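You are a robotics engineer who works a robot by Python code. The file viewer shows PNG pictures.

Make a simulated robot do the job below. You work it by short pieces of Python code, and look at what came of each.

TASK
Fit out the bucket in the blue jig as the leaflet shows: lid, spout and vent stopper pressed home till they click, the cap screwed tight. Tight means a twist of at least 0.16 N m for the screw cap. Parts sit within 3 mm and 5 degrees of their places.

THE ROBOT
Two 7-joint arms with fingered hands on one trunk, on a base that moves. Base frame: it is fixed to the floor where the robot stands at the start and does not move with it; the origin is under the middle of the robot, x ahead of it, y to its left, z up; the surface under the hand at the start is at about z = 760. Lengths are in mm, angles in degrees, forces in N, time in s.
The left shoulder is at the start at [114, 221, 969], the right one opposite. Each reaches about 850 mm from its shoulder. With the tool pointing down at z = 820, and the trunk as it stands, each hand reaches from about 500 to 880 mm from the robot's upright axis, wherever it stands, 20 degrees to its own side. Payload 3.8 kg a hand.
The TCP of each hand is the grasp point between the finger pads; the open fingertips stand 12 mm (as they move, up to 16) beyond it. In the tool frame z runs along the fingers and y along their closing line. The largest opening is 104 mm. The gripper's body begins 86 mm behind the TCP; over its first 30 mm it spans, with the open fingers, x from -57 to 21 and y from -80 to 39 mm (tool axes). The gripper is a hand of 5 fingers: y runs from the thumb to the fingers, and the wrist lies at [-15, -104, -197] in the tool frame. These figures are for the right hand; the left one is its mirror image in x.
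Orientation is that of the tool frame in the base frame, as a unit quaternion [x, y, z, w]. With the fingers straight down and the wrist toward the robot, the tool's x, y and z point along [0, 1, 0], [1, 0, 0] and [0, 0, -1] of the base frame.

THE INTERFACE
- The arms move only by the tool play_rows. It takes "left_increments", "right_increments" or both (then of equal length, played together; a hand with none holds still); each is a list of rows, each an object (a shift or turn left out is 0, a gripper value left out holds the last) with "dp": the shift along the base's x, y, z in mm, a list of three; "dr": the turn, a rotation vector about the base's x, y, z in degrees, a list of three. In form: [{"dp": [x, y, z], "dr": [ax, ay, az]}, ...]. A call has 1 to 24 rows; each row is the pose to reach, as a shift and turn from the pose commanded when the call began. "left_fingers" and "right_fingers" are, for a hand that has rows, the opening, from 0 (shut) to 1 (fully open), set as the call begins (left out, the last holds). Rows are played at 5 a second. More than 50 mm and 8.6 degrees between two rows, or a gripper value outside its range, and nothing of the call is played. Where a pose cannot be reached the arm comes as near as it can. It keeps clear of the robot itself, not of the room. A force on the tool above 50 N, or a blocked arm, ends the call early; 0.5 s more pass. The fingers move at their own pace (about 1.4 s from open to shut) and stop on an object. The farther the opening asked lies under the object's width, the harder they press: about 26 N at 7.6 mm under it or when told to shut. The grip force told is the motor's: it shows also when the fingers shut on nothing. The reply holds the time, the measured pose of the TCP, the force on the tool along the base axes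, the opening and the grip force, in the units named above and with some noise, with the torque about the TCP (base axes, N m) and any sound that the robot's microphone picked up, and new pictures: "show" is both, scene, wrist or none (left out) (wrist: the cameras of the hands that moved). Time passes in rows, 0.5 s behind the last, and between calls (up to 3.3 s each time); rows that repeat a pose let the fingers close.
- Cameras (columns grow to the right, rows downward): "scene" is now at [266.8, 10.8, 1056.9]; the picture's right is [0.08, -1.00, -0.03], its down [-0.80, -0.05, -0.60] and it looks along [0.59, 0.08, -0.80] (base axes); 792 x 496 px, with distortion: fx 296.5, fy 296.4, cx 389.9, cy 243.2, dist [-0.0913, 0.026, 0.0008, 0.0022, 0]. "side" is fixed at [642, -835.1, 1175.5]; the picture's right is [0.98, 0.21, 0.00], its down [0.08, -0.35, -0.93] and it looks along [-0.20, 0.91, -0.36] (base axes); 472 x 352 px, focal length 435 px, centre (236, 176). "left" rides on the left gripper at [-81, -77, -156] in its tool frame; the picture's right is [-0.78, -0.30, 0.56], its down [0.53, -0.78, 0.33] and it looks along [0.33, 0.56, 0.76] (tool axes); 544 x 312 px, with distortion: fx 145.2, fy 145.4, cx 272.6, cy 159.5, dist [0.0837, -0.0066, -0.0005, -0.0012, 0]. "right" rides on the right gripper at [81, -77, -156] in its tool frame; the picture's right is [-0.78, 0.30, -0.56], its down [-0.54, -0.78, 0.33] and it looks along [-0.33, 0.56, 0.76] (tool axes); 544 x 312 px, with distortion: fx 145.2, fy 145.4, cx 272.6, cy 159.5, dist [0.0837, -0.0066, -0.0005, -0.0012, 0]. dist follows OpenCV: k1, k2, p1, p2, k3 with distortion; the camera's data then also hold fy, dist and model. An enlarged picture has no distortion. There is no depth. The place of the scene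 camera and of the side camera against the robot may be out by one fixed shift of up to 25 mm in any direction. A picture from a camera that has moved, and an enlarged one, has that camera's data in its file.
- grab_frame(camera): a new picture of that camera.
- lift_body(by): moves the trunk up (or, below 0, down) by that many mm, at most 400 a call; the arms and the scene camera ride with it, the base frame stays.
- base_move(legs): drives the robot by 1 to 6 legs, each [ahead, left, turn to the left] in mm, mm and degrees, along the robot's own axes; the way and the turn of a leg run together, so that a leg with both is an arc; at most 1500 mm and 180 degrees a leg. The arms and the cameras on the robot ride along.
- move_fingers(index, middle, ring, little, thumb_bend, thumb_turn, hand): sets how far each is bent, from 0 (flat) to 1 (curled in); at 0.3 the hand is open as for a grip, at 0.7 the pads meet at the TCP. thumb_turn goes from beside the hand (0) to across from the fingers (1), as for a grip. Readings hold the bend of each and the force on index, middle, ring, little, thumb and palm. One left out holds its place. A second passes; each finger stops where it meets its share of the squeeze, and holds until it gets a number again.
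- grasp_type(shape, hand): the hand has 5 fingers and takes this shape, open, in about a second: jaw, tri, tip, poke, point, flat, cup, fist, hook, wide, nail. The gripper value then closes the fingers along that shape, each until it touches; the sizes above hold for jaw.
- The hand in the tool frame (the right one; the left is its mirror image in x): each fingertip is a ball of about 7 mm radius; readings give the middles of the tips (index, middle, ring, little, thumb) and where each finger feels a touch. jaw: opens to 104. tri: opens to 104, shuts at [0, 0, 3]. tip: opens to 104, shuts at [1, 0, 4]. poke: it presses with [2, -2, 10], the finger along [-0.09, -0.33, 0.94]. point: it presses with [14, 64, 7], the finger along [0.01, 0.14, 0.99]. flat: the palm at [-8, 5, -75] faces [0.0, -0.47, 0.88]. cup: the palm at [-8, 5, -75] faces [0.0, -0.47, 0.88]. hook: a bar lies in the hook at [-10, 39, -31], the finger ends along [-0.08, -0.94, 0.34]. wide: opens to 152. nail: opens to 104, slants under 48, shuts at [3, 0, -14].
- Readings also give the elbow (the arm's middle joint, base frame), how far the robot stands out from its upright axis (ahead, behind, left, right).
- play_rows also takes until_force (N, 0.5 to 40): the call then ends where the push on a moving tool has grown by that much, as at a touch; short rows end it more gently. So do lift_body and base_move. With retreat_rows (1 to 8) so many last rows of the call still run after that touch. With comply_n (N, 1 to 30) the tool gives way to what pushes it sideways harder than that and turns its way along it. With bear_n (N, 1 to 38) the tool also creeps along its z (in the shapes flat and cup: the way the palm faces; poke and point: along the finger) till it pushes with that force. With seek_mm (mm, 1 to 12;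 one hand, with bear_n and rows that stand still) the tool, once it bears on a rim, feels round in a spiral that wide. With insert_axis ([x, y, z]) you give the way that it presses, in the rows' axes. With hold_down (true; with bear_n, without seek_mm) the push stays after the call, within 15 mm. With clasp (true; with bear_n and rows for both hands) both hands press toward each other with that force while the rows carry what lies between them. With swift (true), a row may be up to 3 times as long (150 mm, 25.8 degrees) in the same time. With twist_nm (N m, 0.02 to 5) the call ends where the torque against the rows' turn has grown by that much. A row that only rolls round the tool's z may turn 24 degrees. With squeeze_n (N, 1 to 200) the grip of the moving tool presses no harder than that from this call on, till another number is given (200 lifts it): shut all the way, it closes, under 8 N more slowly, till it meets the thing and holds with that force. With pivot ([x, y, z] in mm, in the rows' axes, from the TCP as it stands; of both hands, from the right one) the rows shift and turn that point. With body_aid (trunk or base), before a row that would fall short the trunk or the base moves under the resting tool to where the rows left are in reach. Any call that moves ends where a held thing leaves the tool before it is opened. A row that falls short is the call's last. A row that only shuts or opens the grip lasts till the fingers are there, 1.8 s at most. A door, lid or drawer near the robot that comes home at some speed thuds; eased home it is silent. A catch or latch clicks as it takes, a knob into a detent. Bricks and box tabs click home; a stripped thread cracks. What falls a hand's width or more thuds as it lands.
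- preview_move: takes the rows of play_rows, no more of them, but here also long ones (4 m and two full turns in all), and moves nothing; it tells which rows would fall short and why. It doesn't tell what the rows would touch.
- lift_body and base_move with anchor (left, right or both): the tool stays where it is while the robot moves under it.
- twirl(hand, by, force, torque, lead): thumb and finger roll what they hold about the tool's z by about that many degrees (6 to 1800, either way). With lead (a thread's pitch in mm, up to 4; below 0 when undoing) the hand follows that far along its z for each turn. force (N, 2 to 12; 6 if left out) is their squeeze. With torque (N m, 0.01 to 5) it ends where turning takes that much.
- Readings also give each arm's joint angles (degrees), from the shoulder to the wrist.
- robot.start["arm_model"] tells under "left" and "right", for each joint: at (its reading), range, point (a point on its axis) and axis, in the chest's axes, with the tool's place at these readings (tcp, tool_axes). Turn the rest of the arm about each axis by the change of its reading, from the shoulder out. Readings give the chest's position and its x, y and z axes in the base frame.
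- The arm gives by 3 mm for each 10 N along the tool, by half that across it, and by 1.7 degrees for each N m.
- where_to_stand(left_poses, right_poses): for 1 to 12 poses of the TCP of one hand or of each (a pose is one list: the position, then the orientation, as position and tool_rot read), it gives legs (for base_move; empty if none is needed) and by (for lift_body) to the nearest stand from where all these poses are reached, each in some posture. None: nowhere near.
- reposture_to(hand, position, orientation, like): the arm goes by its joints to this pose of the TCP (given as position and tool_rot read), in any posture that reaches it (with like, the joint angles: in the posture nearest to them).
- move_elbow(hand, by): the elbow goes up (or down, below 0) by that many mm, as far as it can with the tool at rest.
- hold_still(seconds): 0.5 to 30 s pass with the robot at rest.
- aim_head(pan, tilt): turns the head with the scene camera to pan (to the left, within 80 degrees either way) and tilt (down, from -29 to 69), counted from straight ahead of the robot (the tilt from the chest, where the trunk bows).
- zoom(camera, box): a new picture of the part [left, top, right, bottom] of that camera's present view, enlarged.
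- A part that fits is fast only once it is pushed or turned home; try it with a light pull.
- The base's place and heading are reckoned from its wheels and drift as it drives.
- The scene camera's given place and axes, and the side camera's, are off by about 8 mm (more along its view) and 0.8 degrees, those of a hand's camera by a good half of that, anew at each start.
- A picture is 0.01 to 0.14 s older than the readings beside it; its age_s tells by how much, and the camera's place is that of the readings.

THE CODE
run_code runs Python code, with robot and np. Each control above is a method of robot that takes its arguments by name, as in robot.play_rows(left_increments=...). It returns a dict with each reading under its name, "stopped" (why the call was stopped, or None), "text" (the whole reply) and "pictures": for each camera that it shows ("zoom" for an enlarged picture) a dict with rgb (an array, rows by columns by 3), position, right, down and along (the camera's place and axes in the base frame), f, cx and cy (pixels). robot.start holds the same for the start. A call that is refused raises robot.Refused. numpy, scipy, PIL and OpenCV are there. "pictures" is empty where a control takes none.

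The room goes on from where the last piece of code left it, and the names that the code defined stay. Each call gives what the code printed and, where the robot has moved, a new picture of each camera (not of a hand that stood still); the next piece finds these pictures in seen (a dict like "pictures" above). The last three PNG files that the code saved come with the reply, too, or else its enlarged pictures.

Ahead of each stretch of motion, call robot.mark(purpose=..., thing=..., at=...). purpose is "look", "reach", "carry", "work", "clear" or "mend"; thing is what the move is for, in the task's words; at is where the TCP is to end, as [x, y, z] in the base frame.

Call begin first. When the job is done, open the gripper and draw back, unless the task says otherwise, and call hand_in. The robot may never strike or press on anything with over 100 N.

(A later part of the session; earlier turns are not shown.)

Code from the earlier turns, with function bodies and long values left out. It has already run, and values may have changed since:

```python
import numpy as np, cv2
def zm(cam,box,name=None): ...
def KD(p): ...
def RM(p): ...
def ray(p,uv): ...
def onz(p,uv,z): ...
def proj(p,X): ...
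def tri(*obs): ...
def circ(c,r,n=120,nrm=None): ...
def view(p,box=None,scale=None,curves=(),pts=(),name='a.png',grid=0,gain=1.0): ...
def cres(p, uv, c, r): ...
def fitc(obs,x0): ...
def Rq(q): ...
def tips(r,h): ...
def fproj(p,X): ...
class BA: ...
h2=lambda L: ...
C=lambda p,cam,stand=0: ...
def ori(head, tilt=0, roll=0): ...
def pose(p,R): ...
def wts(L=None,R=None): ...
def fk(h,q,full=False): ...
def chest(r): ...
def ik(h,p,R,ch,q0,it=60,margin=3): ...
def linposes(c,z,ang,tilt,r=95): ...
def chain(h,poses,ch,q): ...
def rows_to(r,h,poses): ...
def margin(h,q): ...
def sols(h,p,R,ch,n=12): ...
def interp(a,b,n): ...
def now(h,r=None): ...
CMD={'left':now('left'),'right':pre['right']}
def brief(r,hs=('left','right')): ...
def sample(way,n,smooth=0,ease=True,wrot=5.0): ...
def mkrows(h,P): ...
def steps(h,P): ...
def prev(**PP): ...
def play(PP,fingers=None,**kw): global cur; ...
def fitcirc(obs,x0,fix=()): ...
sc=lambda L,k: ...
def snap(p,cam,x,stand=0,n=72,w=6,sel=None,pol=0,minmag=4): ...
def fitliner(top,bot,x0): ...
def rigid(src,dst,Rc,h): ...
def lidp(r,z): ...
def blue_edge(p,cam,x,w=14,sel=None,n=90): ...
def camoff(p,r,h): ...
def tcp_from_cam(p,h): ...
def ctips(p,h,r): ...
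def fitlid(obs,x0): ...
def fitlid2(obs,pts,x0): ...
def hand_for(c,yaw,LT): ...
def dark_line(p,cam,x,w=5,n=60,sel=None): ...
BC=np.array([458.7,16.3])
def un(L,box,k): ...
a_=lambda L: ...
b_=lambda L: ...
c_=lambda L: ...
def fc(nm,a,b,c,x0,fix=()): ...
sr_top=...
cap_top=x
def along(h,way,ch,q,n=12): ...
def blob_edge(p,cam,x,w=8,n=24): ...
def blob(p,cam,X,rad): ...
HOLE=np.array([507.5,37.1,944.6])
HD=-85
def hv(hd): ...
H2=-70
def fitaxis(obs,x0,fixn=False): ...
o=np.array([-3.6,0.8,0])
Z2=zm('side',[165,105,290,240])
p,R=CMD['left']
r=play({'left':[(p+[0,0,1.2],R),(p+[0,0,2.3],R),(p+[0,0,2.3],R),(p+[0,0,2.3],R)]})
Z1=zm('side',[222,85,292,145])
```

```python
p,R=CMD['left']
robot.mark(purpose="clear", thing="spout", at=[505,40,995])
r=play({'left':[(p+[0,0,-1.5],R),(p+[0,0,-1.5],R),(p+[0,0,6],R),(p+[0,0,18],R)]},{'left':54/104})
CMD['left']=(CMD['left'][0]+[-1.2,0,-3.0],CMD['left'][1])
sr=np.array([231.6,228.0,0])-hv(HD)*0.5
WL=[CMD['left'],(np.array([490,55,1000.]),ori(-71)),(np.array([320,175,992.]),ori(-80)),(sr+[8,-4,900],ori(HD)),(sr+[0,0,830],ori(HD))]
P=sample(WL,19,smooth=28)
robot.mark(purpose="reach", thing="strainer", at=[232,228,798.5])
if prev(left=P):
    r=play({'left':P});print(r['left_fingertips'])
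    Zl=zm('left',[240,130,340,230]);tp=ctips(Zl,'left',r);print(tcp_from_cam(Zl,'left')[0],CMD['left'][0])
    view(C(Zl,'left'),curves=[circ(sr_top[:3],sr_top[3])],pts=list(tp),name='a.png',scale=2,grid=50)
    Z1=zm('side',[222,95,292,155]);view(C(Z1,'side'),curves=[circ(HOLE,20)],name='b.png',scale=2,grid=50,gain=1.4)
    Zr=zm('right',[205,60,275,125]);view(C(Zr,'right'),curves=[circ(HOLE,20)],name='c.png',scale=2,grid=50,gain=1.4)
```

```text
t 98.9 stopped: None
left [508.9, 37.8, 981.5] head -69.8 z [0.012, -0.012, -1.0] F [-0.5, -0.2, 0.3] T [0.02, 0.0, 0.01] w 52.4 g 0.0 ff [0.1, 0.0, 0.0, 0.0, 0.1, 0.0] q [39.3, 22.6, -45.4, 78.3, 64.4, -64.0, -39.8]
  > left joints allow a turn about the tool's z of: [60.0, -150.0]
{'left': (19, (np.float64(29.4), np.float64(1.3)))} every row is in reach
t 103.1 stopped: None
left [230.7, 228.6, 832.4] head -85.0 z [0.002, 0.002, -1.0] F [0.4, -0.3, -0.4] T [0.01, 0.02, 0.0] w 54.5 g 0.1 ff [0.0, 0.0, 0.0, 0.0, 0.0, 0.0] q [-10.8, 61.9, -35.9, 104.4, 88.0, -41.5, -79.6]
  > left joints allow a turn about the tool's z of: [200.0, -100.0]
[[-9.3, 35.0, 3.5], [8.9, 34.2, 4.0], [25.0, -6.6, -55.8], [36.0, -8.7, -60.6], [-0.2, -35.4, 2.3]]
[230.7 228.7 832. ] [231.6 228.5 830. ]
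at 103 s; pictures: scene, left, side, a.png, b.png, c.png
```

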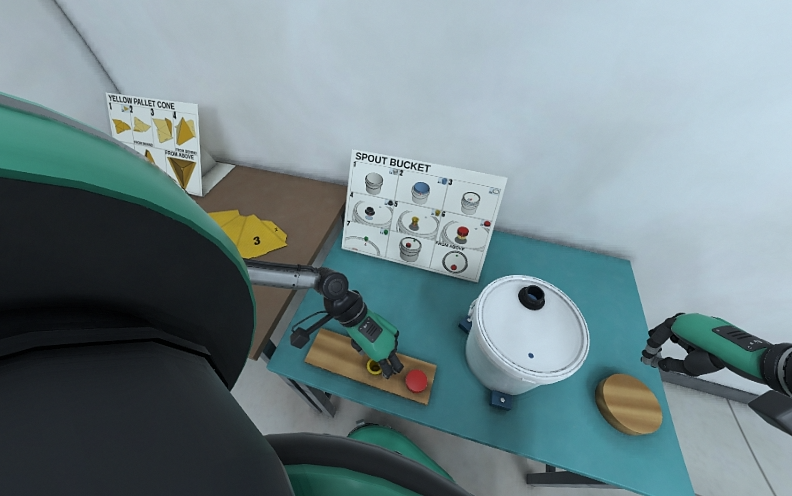

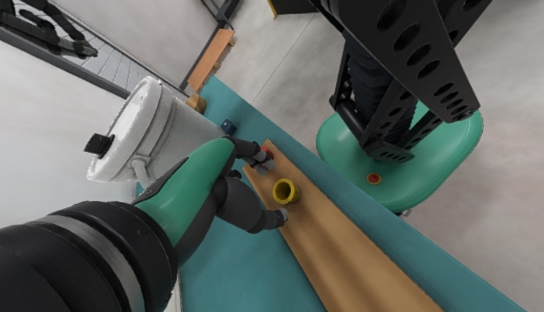

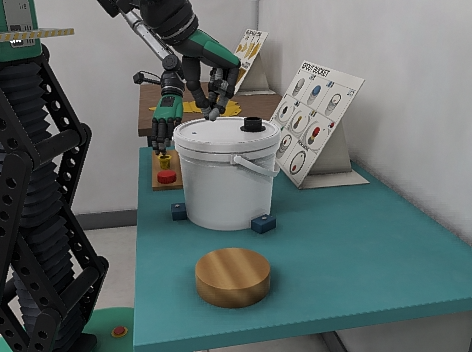

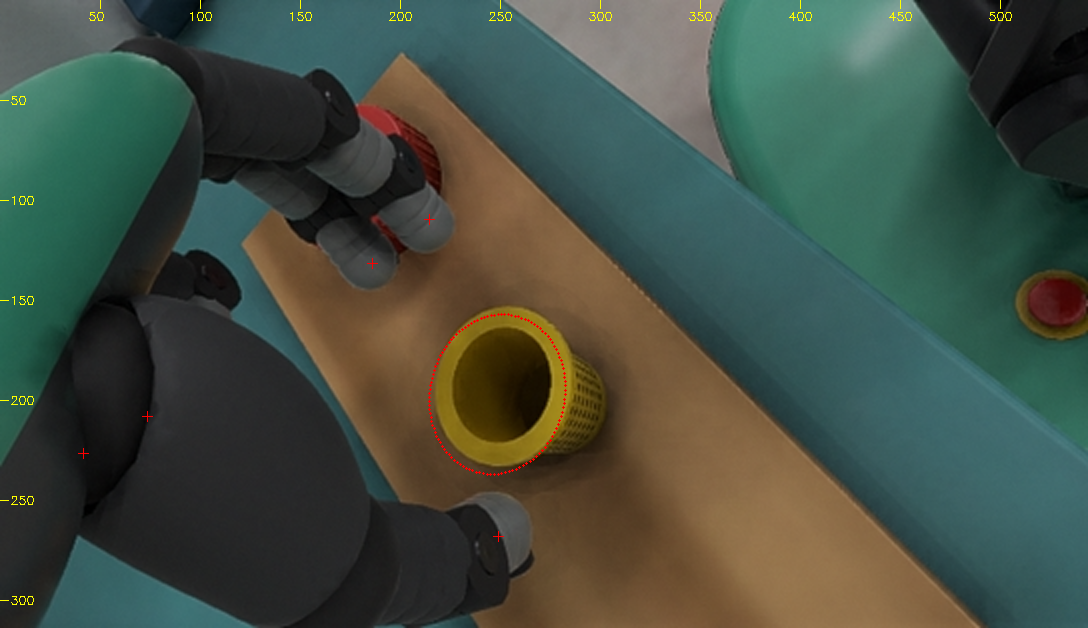

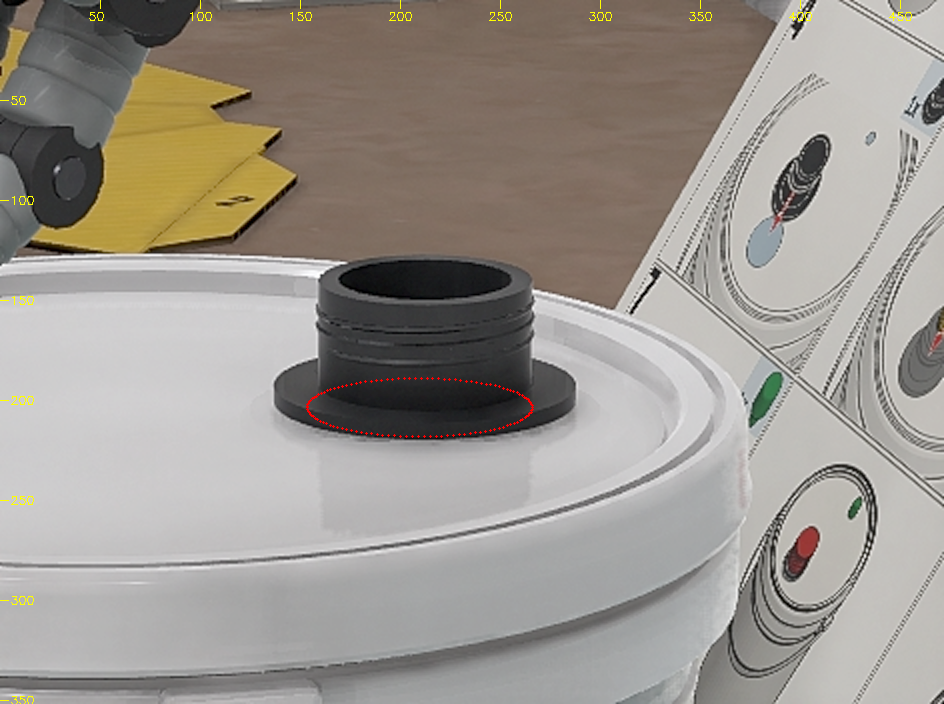

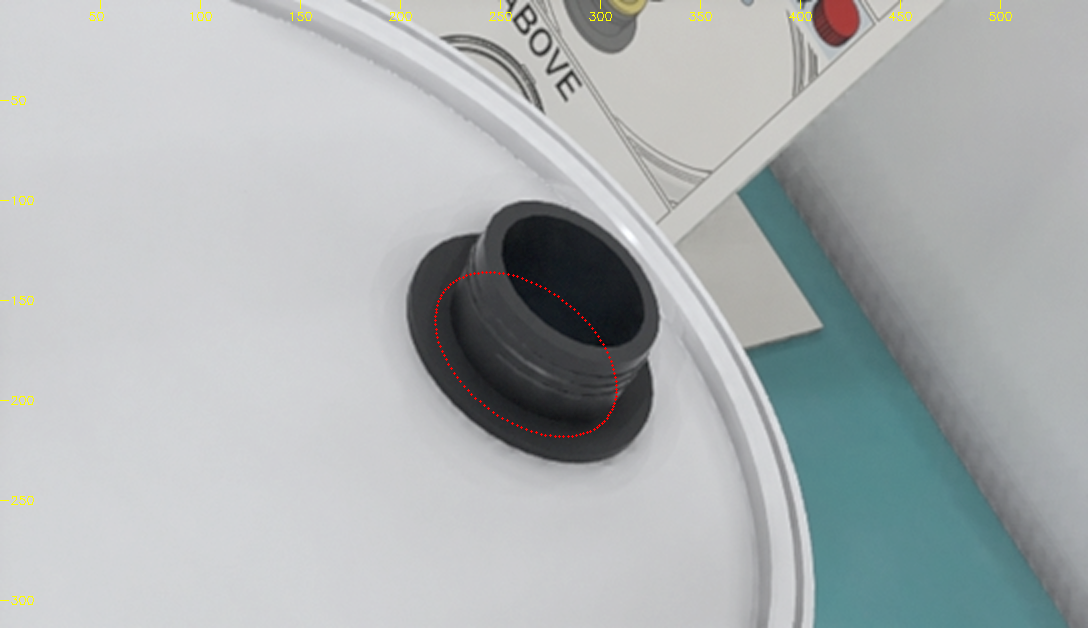

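```python
SPT,n=fitaxis([(Zr,'right',(0,15.3),h2([(533,215),(502,250),(600,348),(644,315),(545,320),(600,243)])),(Zr,'right',(-19.7,27.1),h2([(460,236),(420,265)])),(Zr,'right',(-22.3,27.1),h2([(407,310),(470,412),(575,462),(640,428)])),
 (Z1,'side',(0,15.3),h2([(341,279),(425,260),(511,278),(425,298)])),(Z1,'side',(-19.7,27.1),h2([(274,391),(577,389)])),(Z1,'side',(-22.3,27.1),h2([(425,438),(320,427),(530,426)]))],[508,37,967,0,0])
CMD['left']=(tcp_from_cam(Zl,'left')[0],CMD['left'][1])
tgt=np.array([231.0,228.0,798.3])
r=play({'left':sample([CMD['left'],(tgt,ori(HD))],5)})
if np.linalg.norm(r['left_force'])<4:
    r=play({'left':[CMD['left']]},{'left':16/104},squeeze_n=8);print(r['left_fingertips'])
Zl=zm('left',[240,130,340,230]);tp=ctips(Zl,'left',r);view(C(Zl,'left'),pts=list(tp),name='a.png',scale=2,grid=50,gain=1.3)
Z1=zm('side',[135,130,195,185],'b.png')
```

```text
top [508.4  37.3 967.9] n [0.003, 0.025, 1.0] [ 1.  -0.5 -3.   1.2 -1.3  3.3 -0.4  0.8  0.5  2.2  0.5  2.7  1.1  0.   0.4 -0.6  0.9 -0.2  0.3  0.6  1.6  0.   0.1]
t 104.4 stopped: None
left [231.7, 226.5, 798.1] head -85.0 z [-0.0, 0.002, -1.0] F [0.5, -0.3, 0.8] T [0.03, 0.0, -0.01] w 54.5 g 0.0 ff [0.1, 0.0, 0.1, 0.0, 0.0, 0.0] q [-8.9, 56.1, -37.7, 97.0, 87.6, -42.0, -84.4]
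  > left joints allow a turn about the tool's z of: [200.0, -100.0]
t 105.9 stopped: None
left [230.9, 228.5, 797.5] head -85.0 z [0.002, 0.002, -1.0] F [0.0, -0.7, 0.0] T [-0.01, 0.0, 0.0] w 23.1 g 5.7 ff [4.5, 3.3, 0.0, 0.1, 7.5, 0.0] q [-9.0, 56.2, -37.7, 97.0, 87.7, -41.9, -84.5]
  > left_mean force: [0.07, 0.14, 0.1]
  > left_touch: [[-6.7, 13.9, 0.3], [4.5, 12.6, 2.2], -, -, [-0.7, -15.6, -0.9]]
  > right_mean force: [-0.05, -0.06, 0.02]
  > left joints allow a turn about the tool's z of: [200.0, -100.0]
[[-8.7, 17.8, 4.3], [7.9, 15.7, 2.6], [24.7, -7.4, -60.2], [34.6, -7.5, -64.8], [0.1, -19.3, 3.1]]
at 106 s; pictures: scene, left, side, a.png, b.png
```

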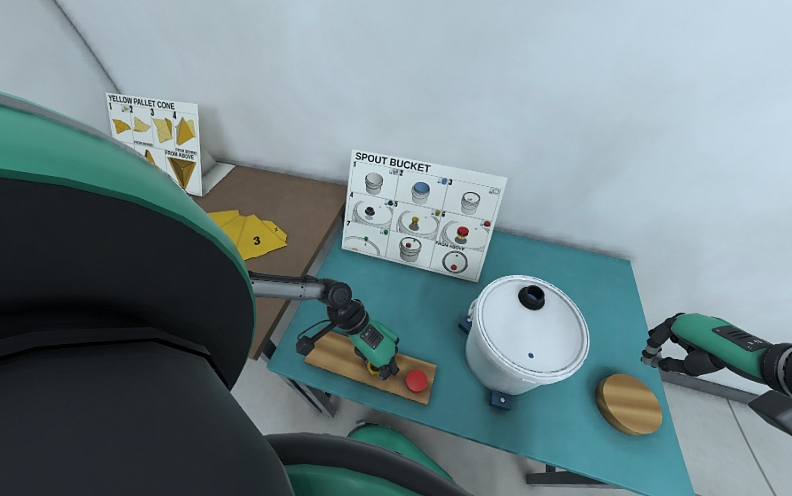

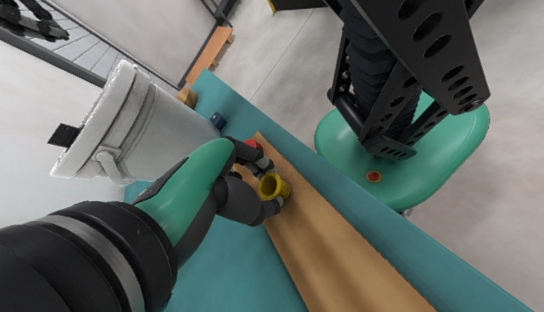

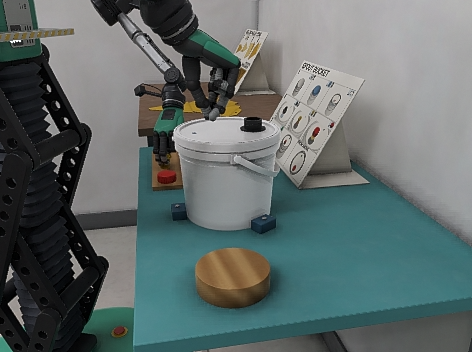

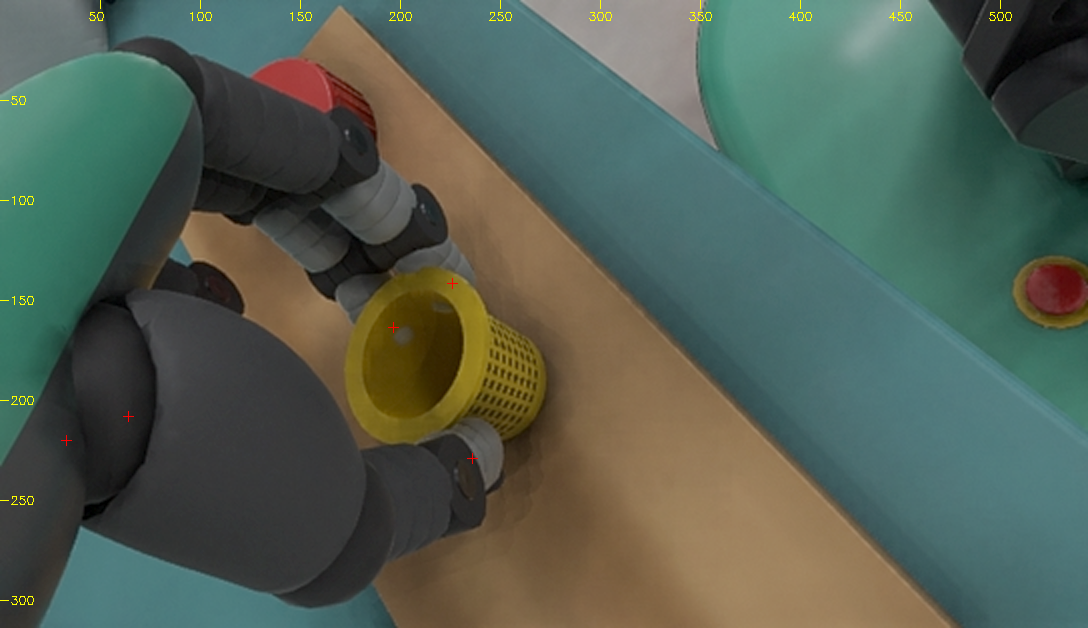

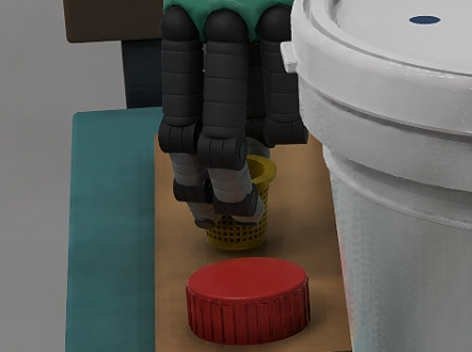

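```python
p0=CMD['left'][0]
WL=[CMD['left'],(p0+[2,-2,70],ori(HD)),(np.array([315,180,1000.]),ori(-80)),(np.array([480,55,1016.]),ori(H2)),(np.array([506.8,37.0,1000.]),ori(H2))]
P=sample(WL,18,smooth=28)
robot.mark(purpose="carry", thing="strainer", at=[507.5,37,980])
if prev(left=P):
    r=play({'left':P});print(r['left_fingertips'])
    Zl=zm('left',[240,130,340,230]);view(C(Zl,'left'),curves=[circ(SPT,15.3)],name='a.png',scale=2,grid=50,gain=1.3)
    Z1=zm('side',[222,80,292,140]);view(C(Z1,'side'),curves=[circ(SPT,15.3)],name='b.png',scale=2,grid=50,gain=1.3)
    Zr=zm('right',[215,55,285,120]);view(C(Zr,'right'),curves=[circ(SPT,15.3)],name='c.png',scale=2,grid=50,gain=1.3)
```

```text
{'left': (18, (np.float64(33.1), np.float64(1.6)))} every row is in reach
t 110.0 stopped: None
left [506.8, 37.6, 997.9] head -70.1 z [-0.006, 0.001, -1.0] F [0.4, -0.6, -0.7] T [-0.03, 0.01, 0.01] w 21.2 g 8.3 ff [5.1, 2.9, 0.0, 0.0, 7.5, 0.0] q [40.7, 22.4, -44.9, 79.3, 64.2, -67.1, -38.2]
  > left_touch: [[-6.9, 14.7, 0.4], [6.2, 12.8, 2.0], -, -, [-0.6, -15.3, 0.3]]
  > left joints allow a turn about the tool's z of: [60.0, -160.0]
[[-9.4, 17.2, 4.2], [9.1, 16.5, 4.4], [25.1, -4.2, -65.1], [37.1, -4.5, -69.8], [1.4, -20.0, 3.8]]
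at 110 s; pictures: scene, left, side, a.png, b.png, c.png
```

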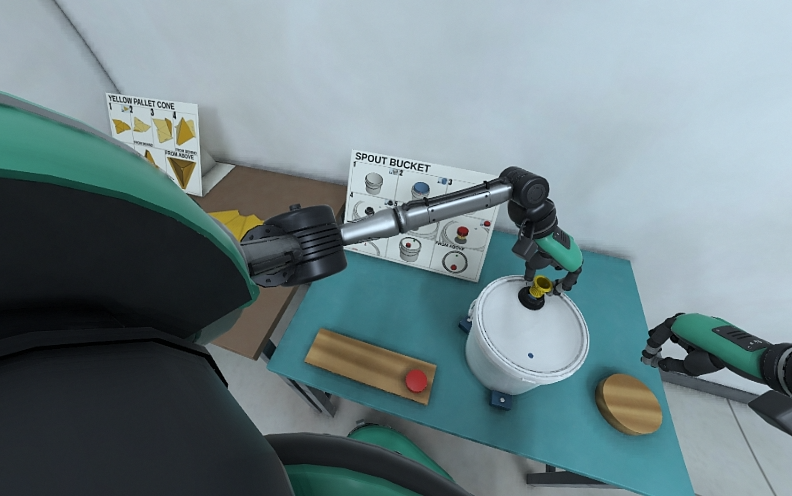

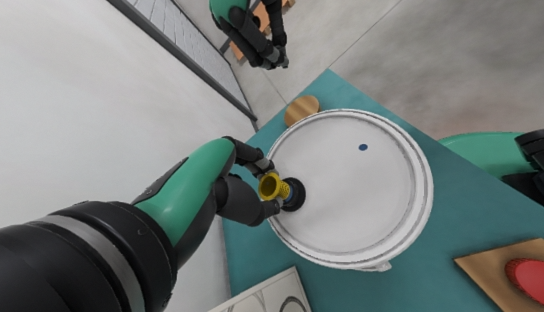

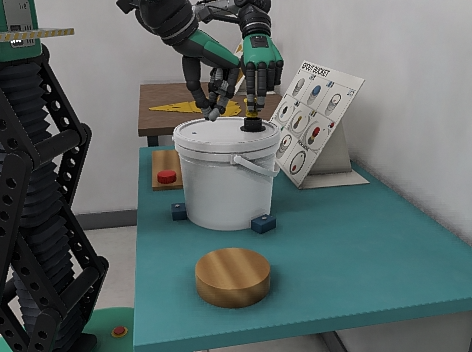

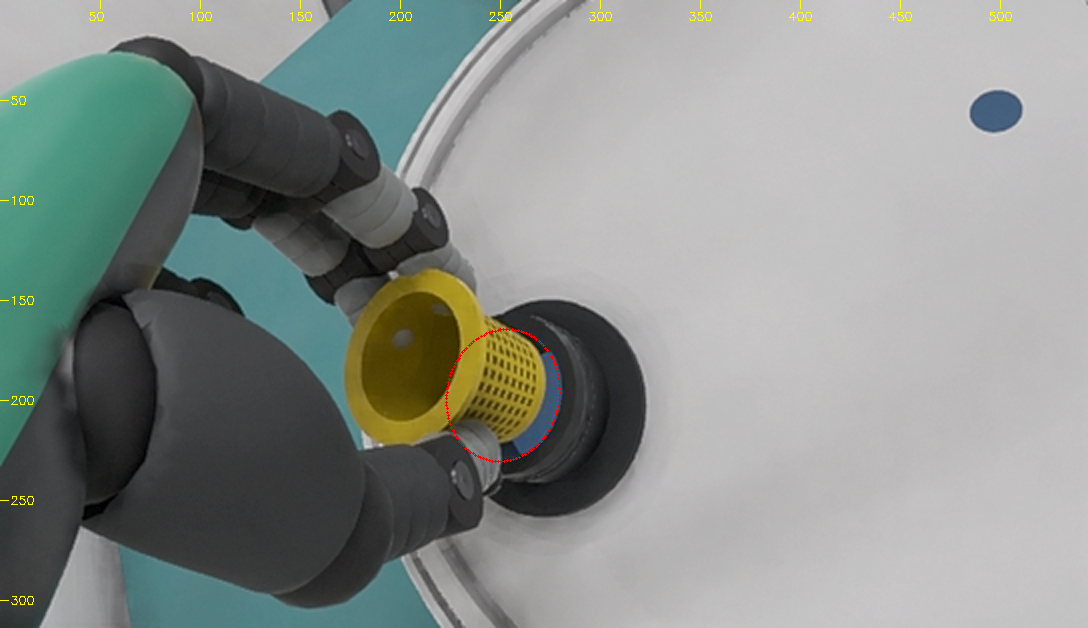

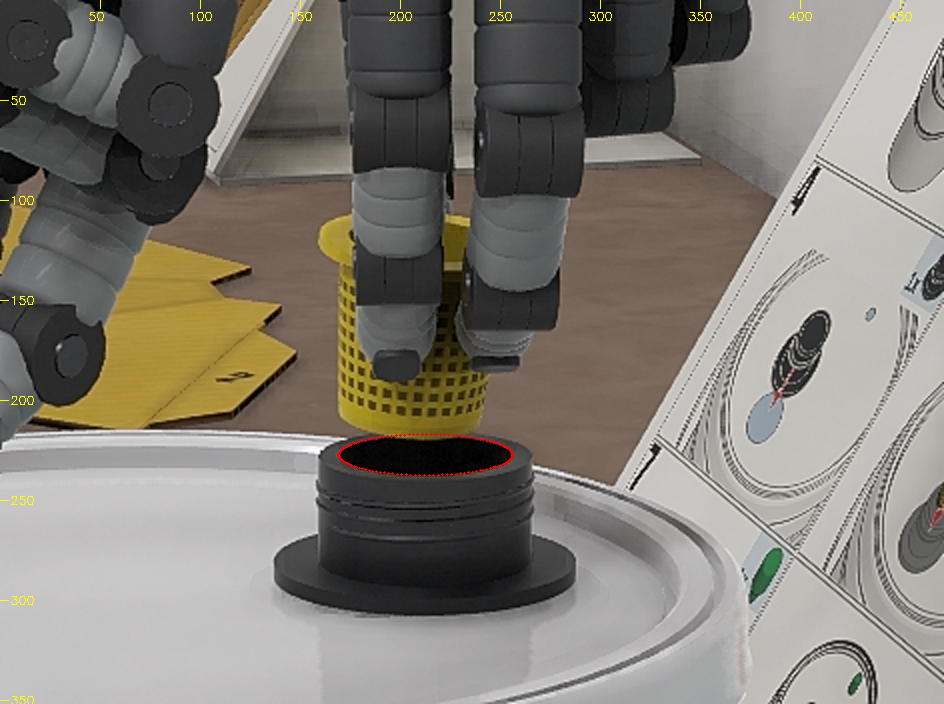

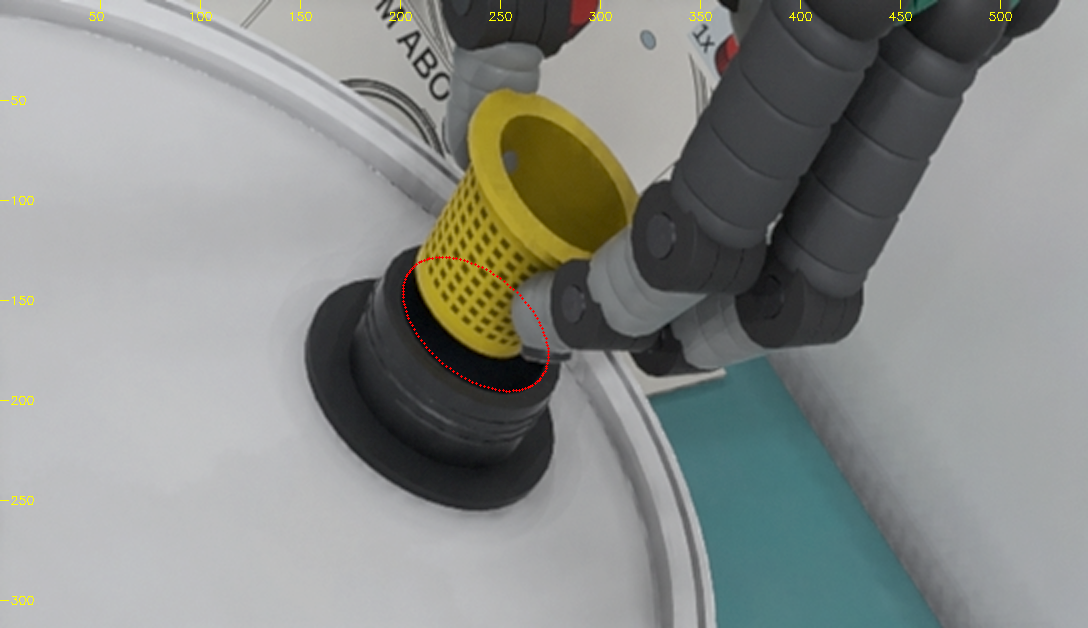

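```python
tp_,n=fitaxis([(Zr,'right',(0,13.4),h2([(527,114),(501,145),(540,222),(590,252),(590,150)])),(Zr,'right',(-31.5,12.5),h2([(418,275),(450,334),(500,357)])),
 (Z1,'side',(-31.5,12.5),h2([(410,436),(360,430),(465,429),(339,416)])),(Z1,'side',(0,18.4),h2([(318,234),(345,217),(460,216)])),
 (Zl,'left',(0,13.4),h2([(422,292),(361,368),(400,418),(459,340)])),(Zl,'left',(-31.5,12.5),h2([(545,385),(515,437),(530,340)]))],[507,37,1005,0,0])
bot=tp_-31.5*n;mid=tp_-20*n;print('bottom',bot,'mid',mid,'offset',mid-SPT)
p,R=CMD['left'];o=np.r_[(SPT-mid)[:2],0];tz=tcp_from_cam(Zl,'left')[0][2];D=tz-(SPT[2]+12.5);print(o,tz,D)
if np.linalg.norm(o)<4.5:
    P=[(p+o*min(1,(i+1)/2)+[0,0,-z],R) for i,z in enumerate(np.linspace(2,D,8))]
    r=play({'left':P},until_force=3)
    Z1=zm('side',[222,80,292,140]);view(C(Z1,'side'),curves=[circ(SPT,15.3)],name='b.png',scale=2,grid=50,gain=1.3)
```

```text
top [ 508.2   35.2 1006.1] n [0.106, -0.058, 0.993] [-0.2  0.5 -0.1  0.3  0.4  0.3 -1.4 -0.5  0.7 -0.9  1.5  0.5  0.3  1.1 -0.9  1.2  0.4  0.9  0.1 -0.1 -0.6 -0.1  0.5 -0.3]
bottom [504.8  37.  974.8] mid [506.   36.3 986.2] offset [-2.3 -1.  18.3]
[2.3 1.  0. ] 997.3134191812567 16.934743165798068
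t 112.0 stopped: None
left [510.0, 37.1, 980.3] head -70.1 z [-0.004, 0.001, -1.0] F [0.7, 0.5, -0.7] T [0.0, -0.02, -0.01] w 21.2 g 7.7 ff [5.1, 2.9, 0.0, 0.0, 7.5, 0.0] q [40.1, 21.6, -45.2, 76.6, 64.2, -65.4, -40.2]
  > left_touch: [[-6.9, 15.3, 0.0], [6.4, 12.8, 2.8], -, -, [0.0, -15.4, -0.6]]
  > left joints allow a turn about the tool's z of: [60.0, -160.0]
at 112 s; pictures: scene, left, side, b.png
```

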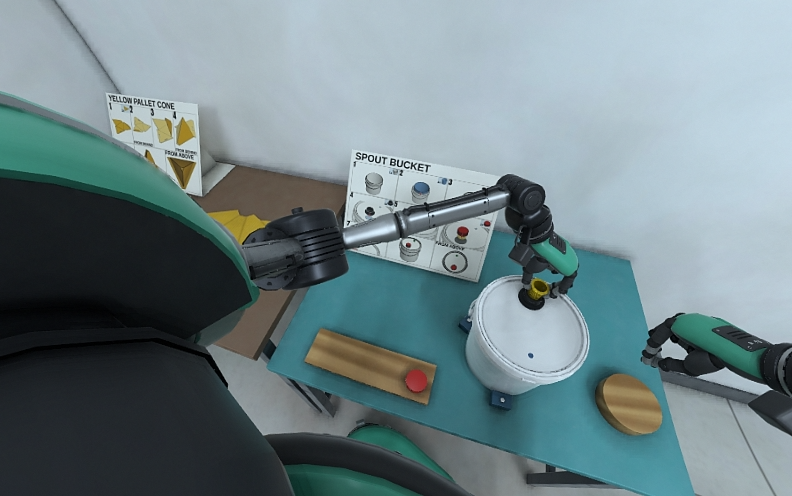

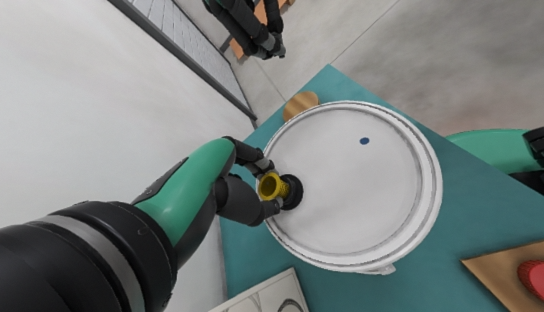

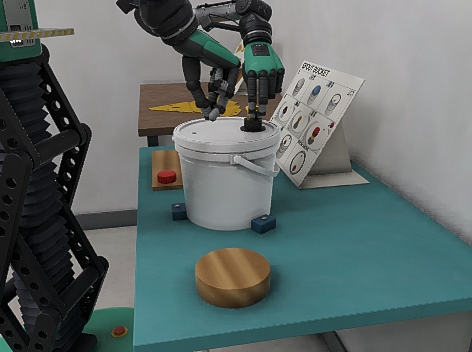

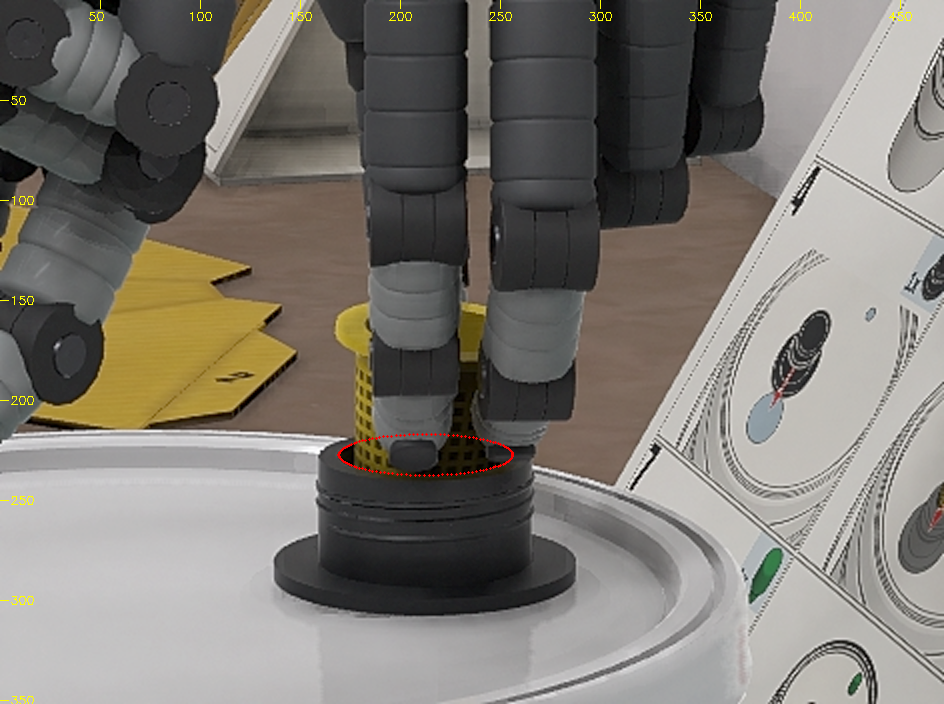

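```python
robot.mark(purpose="clear", thing="strainer", at=[509,37,995])
p,R=CMD['left']
r=play({'left':[(p,R),(p,R),(p,R),(p+[0,0,6],R),(p+[-2,2,15],R)]},{'left':66/104})
Z1=zm('side',[222,80,292,140]);view(C(Z1,'side'),curves=[circ(SPT,15.3)],name='b.png',scale=2,grid=50,gain=1.3)
Zr=zm('right',[215,55,285,120]);view(C(Zr,'right'),name='c.png',scale=2,grid=50,gain=1.3)
```

```text
t 114.7 stopped: None
left [507.4, 39.9, 996.4] head -70.1 z [-0.004, 0.001, -1.0] F [0.0, 0.3, -0.2] T [0.02, -0.01, -0.01] w 66.5 g 0.0 ff [0.0, 0.0, 0.0, 0.1, 0.1, 0.1] q [40.3, 22.7, -44.7, 79.4, 64.3, -67.0, -38.5]
  > left joints allow a turn about the tool's z of: [60.0, -160.0]
at 115 s; pictures: scene, left, side, b.png, c.png
```

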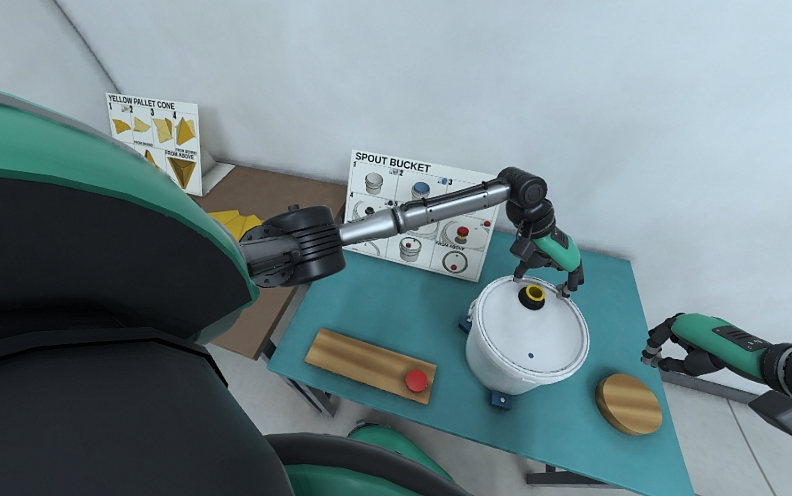

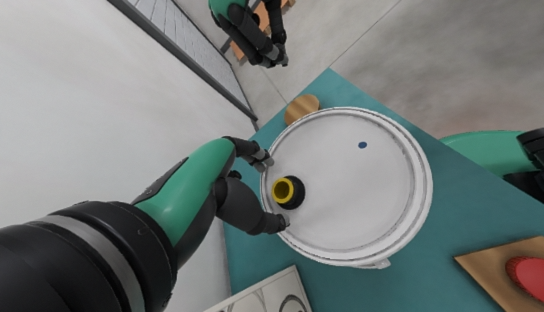

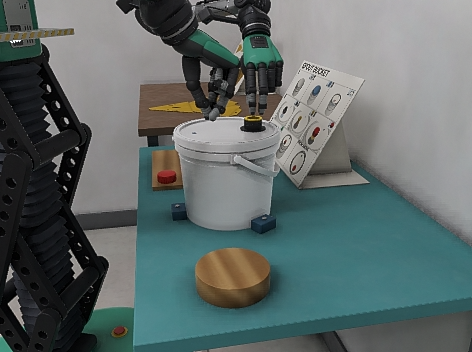

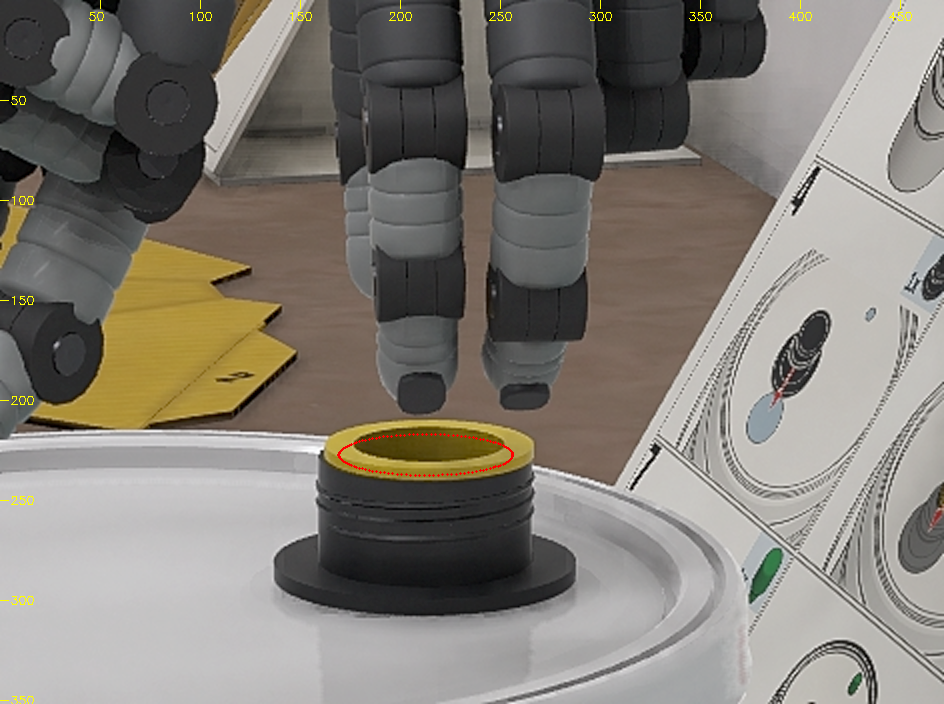

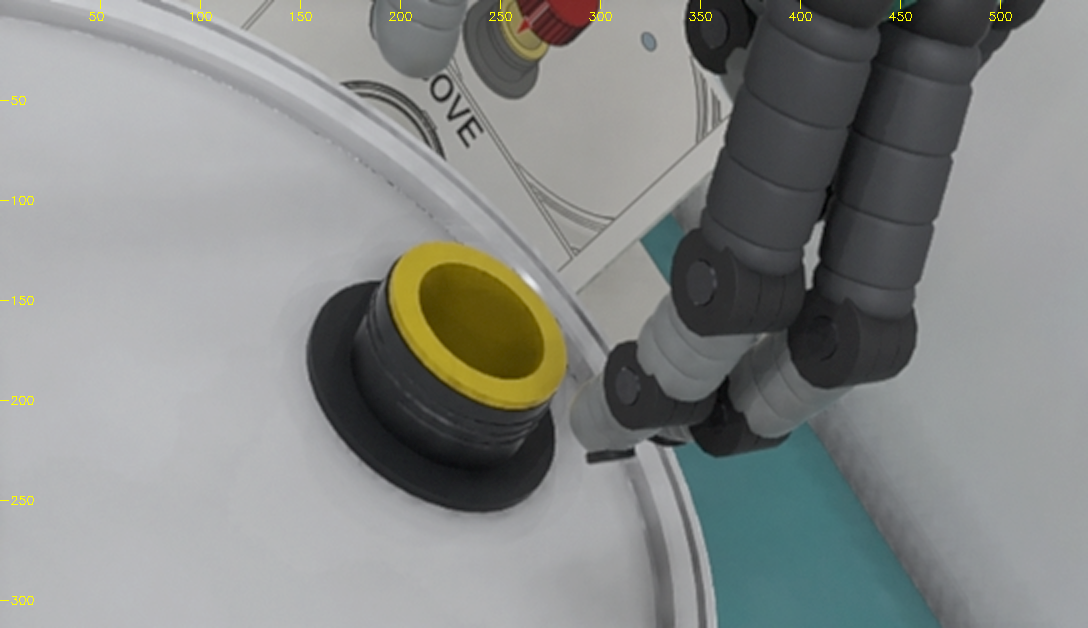

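```python
CMD['left']=(tcp_from_cam(seen['left'],'left')[0],CMD['left'][1])
H3=-70
cp=np.array([269.6,139.3,0])-hv(H3)*0.5
WL=[CMD['left'],(np.array([480,55,1003.]),ori(-70)),(np.array([310,135,990.]),ori(H3)),(cp+[4,0,890],ori(H3)),(cp+[0,0,818],ori(H3))]
P=sample(WL,17,smooth=28)
robot.mark(purpose="reach", thing="cap", at=[270,140,788])
if prev(left=P):
    r=play({'left':P});print(r['left_fingertips'])
    Zl=zm('left',[240,130,340,230]);tp=ctips(Zl,'left',r);print(tcp_from_cam(Zl,'left')[0],CMD['left'][0])
    view(C(Zl,'left'),curves=[circ(cap_top[:3],cap_top[3])],pts=list(tp),name='a.png',scale=2,grid=50)
```

```text
{'left': (17, (np.float64(29.7), np.float64(0.0)))} every row is in reach
t 118.5 stopped: None
left [270.3, 140.1, 819.0] head -70.1 z [-0.006, -0.001, -1.0] F [-0.8, 0.0, 0.1] T [-0.04, -0.02, 0.01] w 66.6 g 0.0 ff [0.0, 0.1, 0.0, 0.1, 0.1, 0.0] q [-0.9, 49.9, -46.4, 103.2, 62.2, -35.6, -45.0]
  > left joints allow a turn about the tool's z of: [210.0, -80.0]
[[-8.1, 40.6, 3.5], [8.8, 39.2, 4.2], [24.7, -7.2, -56.5], [37.3, -8.3, -62.4], [-0.1, -41.3, 2.7]]
[269.1 139.  816.6] [269.4 139.8 818. ]
at 119 s; pictures: scene, left, side, a.png
```

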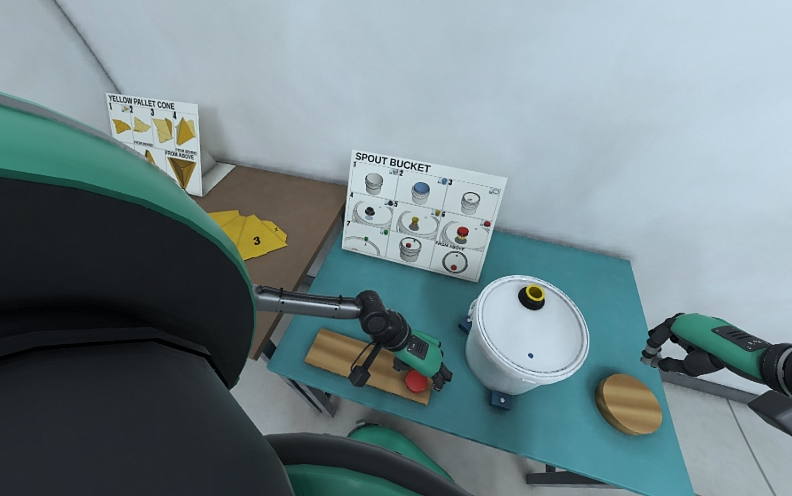

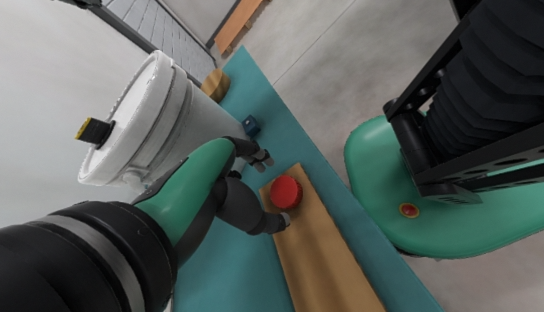

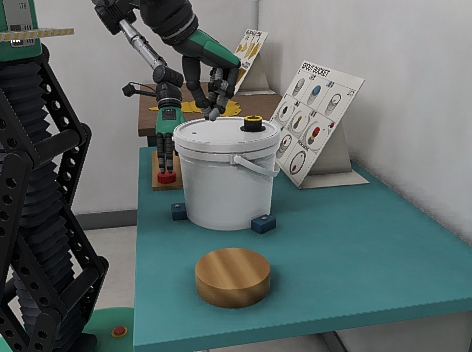

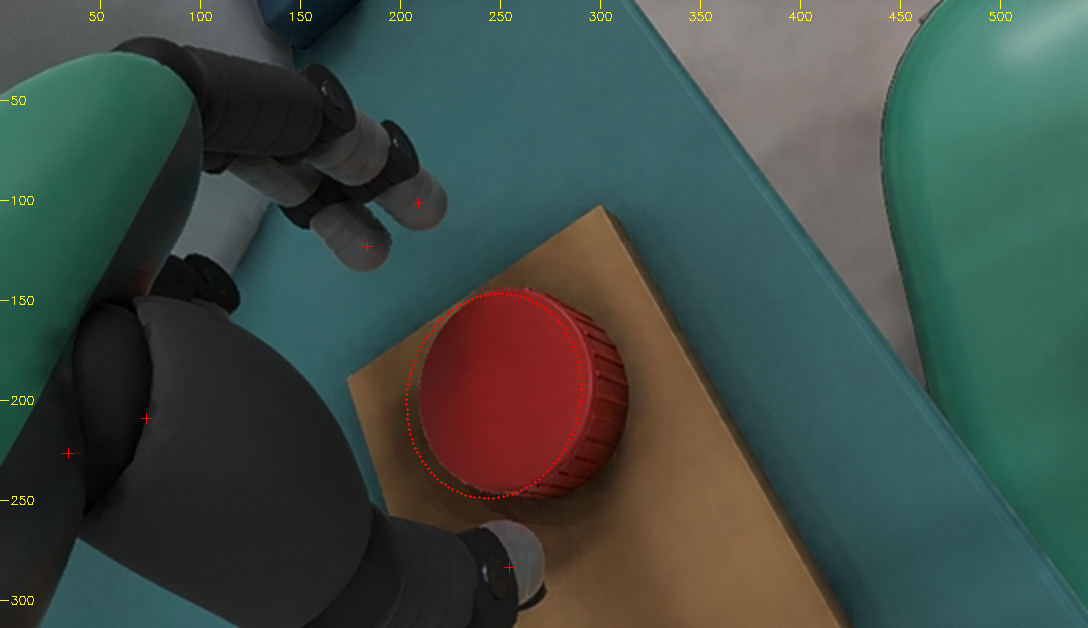

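```python
p,R=CMD['left']
r=play({'left':sample([(p,R),(p+[-0.7,-0.3,-30.5],R)],5)})
if np.linalg.norm(r['left_force'])<4:
    r=play({'left':[CMD['left']]},{'left':34/104},squeeze_n=20);print(r['left_fingertips'])
Zl=zm('left',[240,130,340,230]);tp=ctips(Zl,'left',r);view(C(Zl,'left'),pts=list(tp),name='a.png',scale=2,grid=50,gain=1.3)
Z1=zm('side',[135,140,195,195],'b.png')
SP=np.array([507.8,37.2,0])
for h0 in(30,50,70):
    way=[CMD['left'],(CMD['left'][0]+[2,0,70],ori(H3)),(np.array([320,130,995.]),ori(-45)),(np.array([490,45,1010.]),ori(h0-5)),(SP+[0,0,992],ori(h0))]
    P=sample(way,12)+[(SP+[0,0,972],ori(a)) for a in np.linspace(h0,-130,12)]
    r_=robot.preview_move(left_increments=mkrows('left',P));print(h0,r_['text'].split('\n')[0])
```

```text
t 120.1 stopped: None
left [269.2, 139.2, 788.9] head -70.1 z [-0.004, 0.001, -1.0] F [-0.1, -0.1, -0.6] T [0.02, 0.0, 0.0] w 66.6 g 0.1 ff [0.1, 0.1, 0.0, 0.1, 0.1, 0.0] q [-0.1, 46.7, -48.1, 97.1, 64.1, -33.4, -49.7]
  > left joints allow a turn about the tool's z of: [200.0, -70.0]
t 121.4 stopped: None
left [269.3, 139.4, 788.9] head -70.1 z [-0.004, 0.001, -1.0] F [-0.3, 0.3, 0.2] T [0.0, 0.05, -0.02] w 38.6 g 18.9 ff [9.2, 9.9, 0.0, 0.0, 18.5, 0.1] q [-0.1, 46.7, -48.1, 97.1, 64.0, -33.4, -49.7]
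  > left_mean force: [0.1, 0.1, -0.2]
  > left_touch: [[-7.3, 21.8, 3.5], [8.1, 22.6, 3.8], -, -, [-1.0, -23.1, 2.2]]
  > right_mean force: [-0.17, -0.13, -0.04]
  > left joints allow a turn about the tool's z of: [200.0, -70.0]
[[-9.5, 26.0, 3.2], [9.6, 26.3, 4.2], [24.9, -7.4, -60.8], [35.8, -8.0, -66.2], [-0.3, -28.6, 3.1]]
30 every row is in reach
50 every row is in reach
70 every row is in reach
at 121 s; pictures: scene, left, side, a.png, b.png
```

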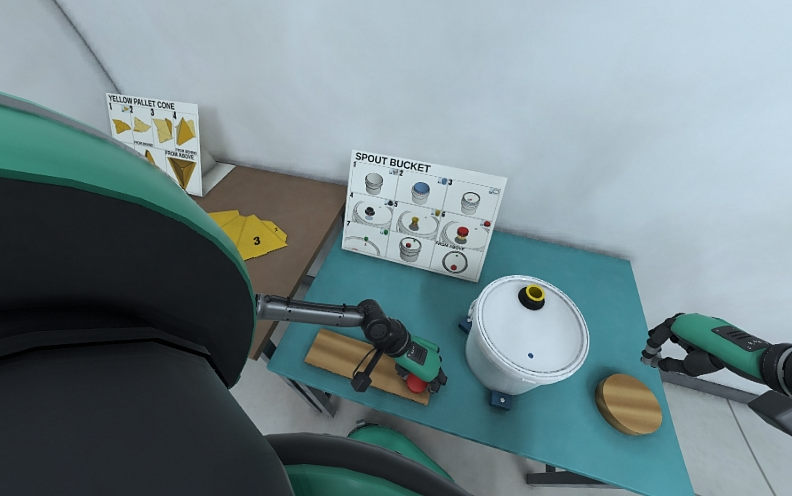

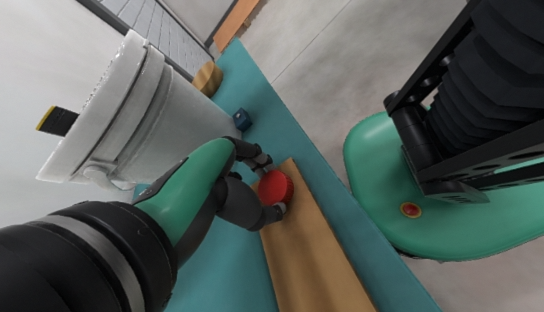

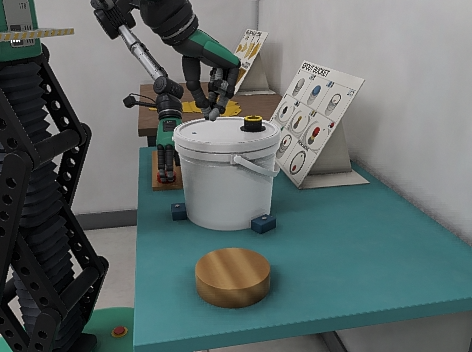

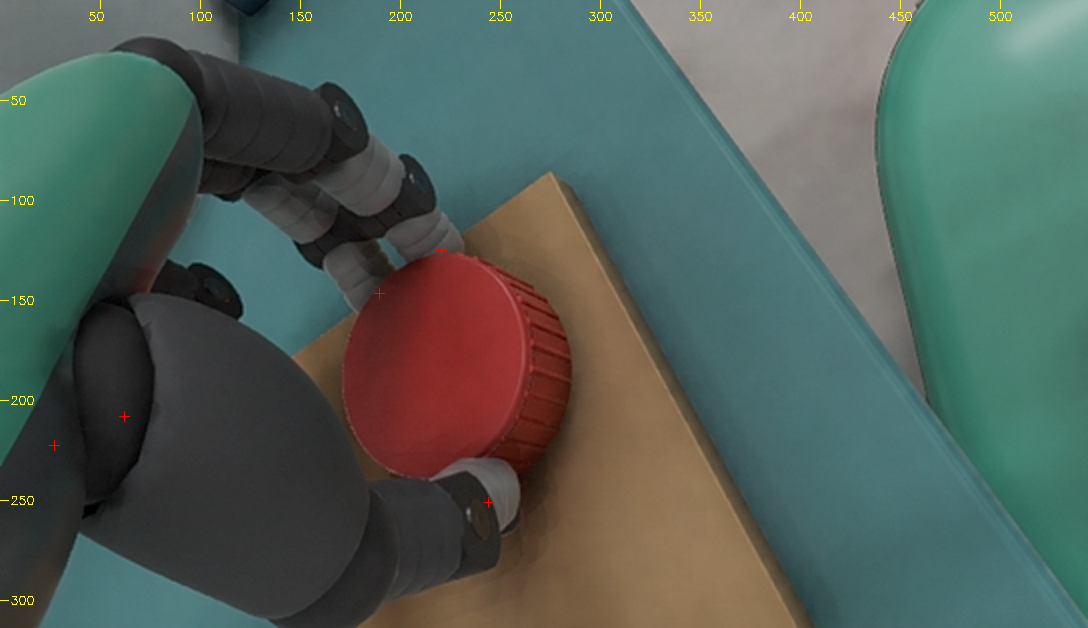

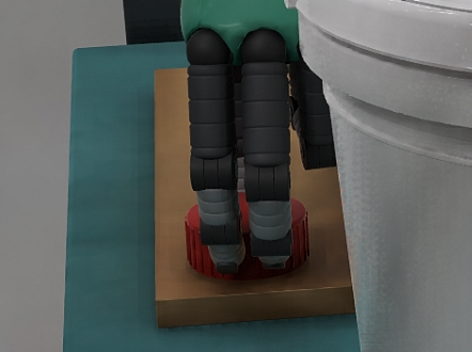

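```python
h0=60
way=[CMD['left'],(CMD['left'][0]+[2,0,70],ori(H3+8)),(np.array([315,130,995.]),ori(-30)),(np.array([480,48,1008.]),ori(h0-12)),(SP+[0,0,992],ori(h0))]
P=sample(way,24,smooth=30,wrot=3.5)
robot.mark(purpose="carry", thing="cap", at=[507.8,37.2,975])
if prev(left=P):
    r=play({'left':P});print(r['left_fingertips'])
    Zl=zm('left',[240,130,340,230]);view(C(Zl,'left'),curves=[circ(SPT,18.8)],name='a.png',scale=2,grid=50,gain=1.3)
    Z1=zm('side',[222,80,292,140]);view(C(Z1,'side'),curves=[circ(SPT,18.8)],name='b.png',scale=2,grid=50,gain=1.3)
    Zr=zm('right',[215,55,285,120]);view(C(Zr,'right'),curves=[circ(SPT,18.8)],name='c.png',scale=2,grid=50,gain=1.3)
```

```text
{'left': (24, (np.float64(26.6), np.float64(8.0)))} every row is in reach
t 126.7 stopped: None
left [509.3, 37.9, 993.0] head 60.2 z [0.001, -0.004, -1.0] F [0.5, -0.1, -0.8] T [0.0, 0.0, -0.02] w 38.1 g 13.9 ff [7.3, 6.7, 0.1, 0.1, 14.1, 0.0] q [36.5, -5.5, -43.2, 70.7, -16.7, -107.0, 94.2]
  > left_touch: [[-8.6, 22.0, 4.0], [7.3, 21.9, 3.9], -, -, [0.0, -23.5, 2.2]]
  > left joints allow a turn about the tool's z of: [190.0, -50.0]
[[-9.5, 26.0, 3.2], [9.8, 25.8, 4.4], [24.9, -4.0, -66.3], [36.7, -5.1, -70.7], [-0.3, -28.6, 3.1]]
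at 127 s; pictures: scene, left, side, a.png, b.png, c.png
```

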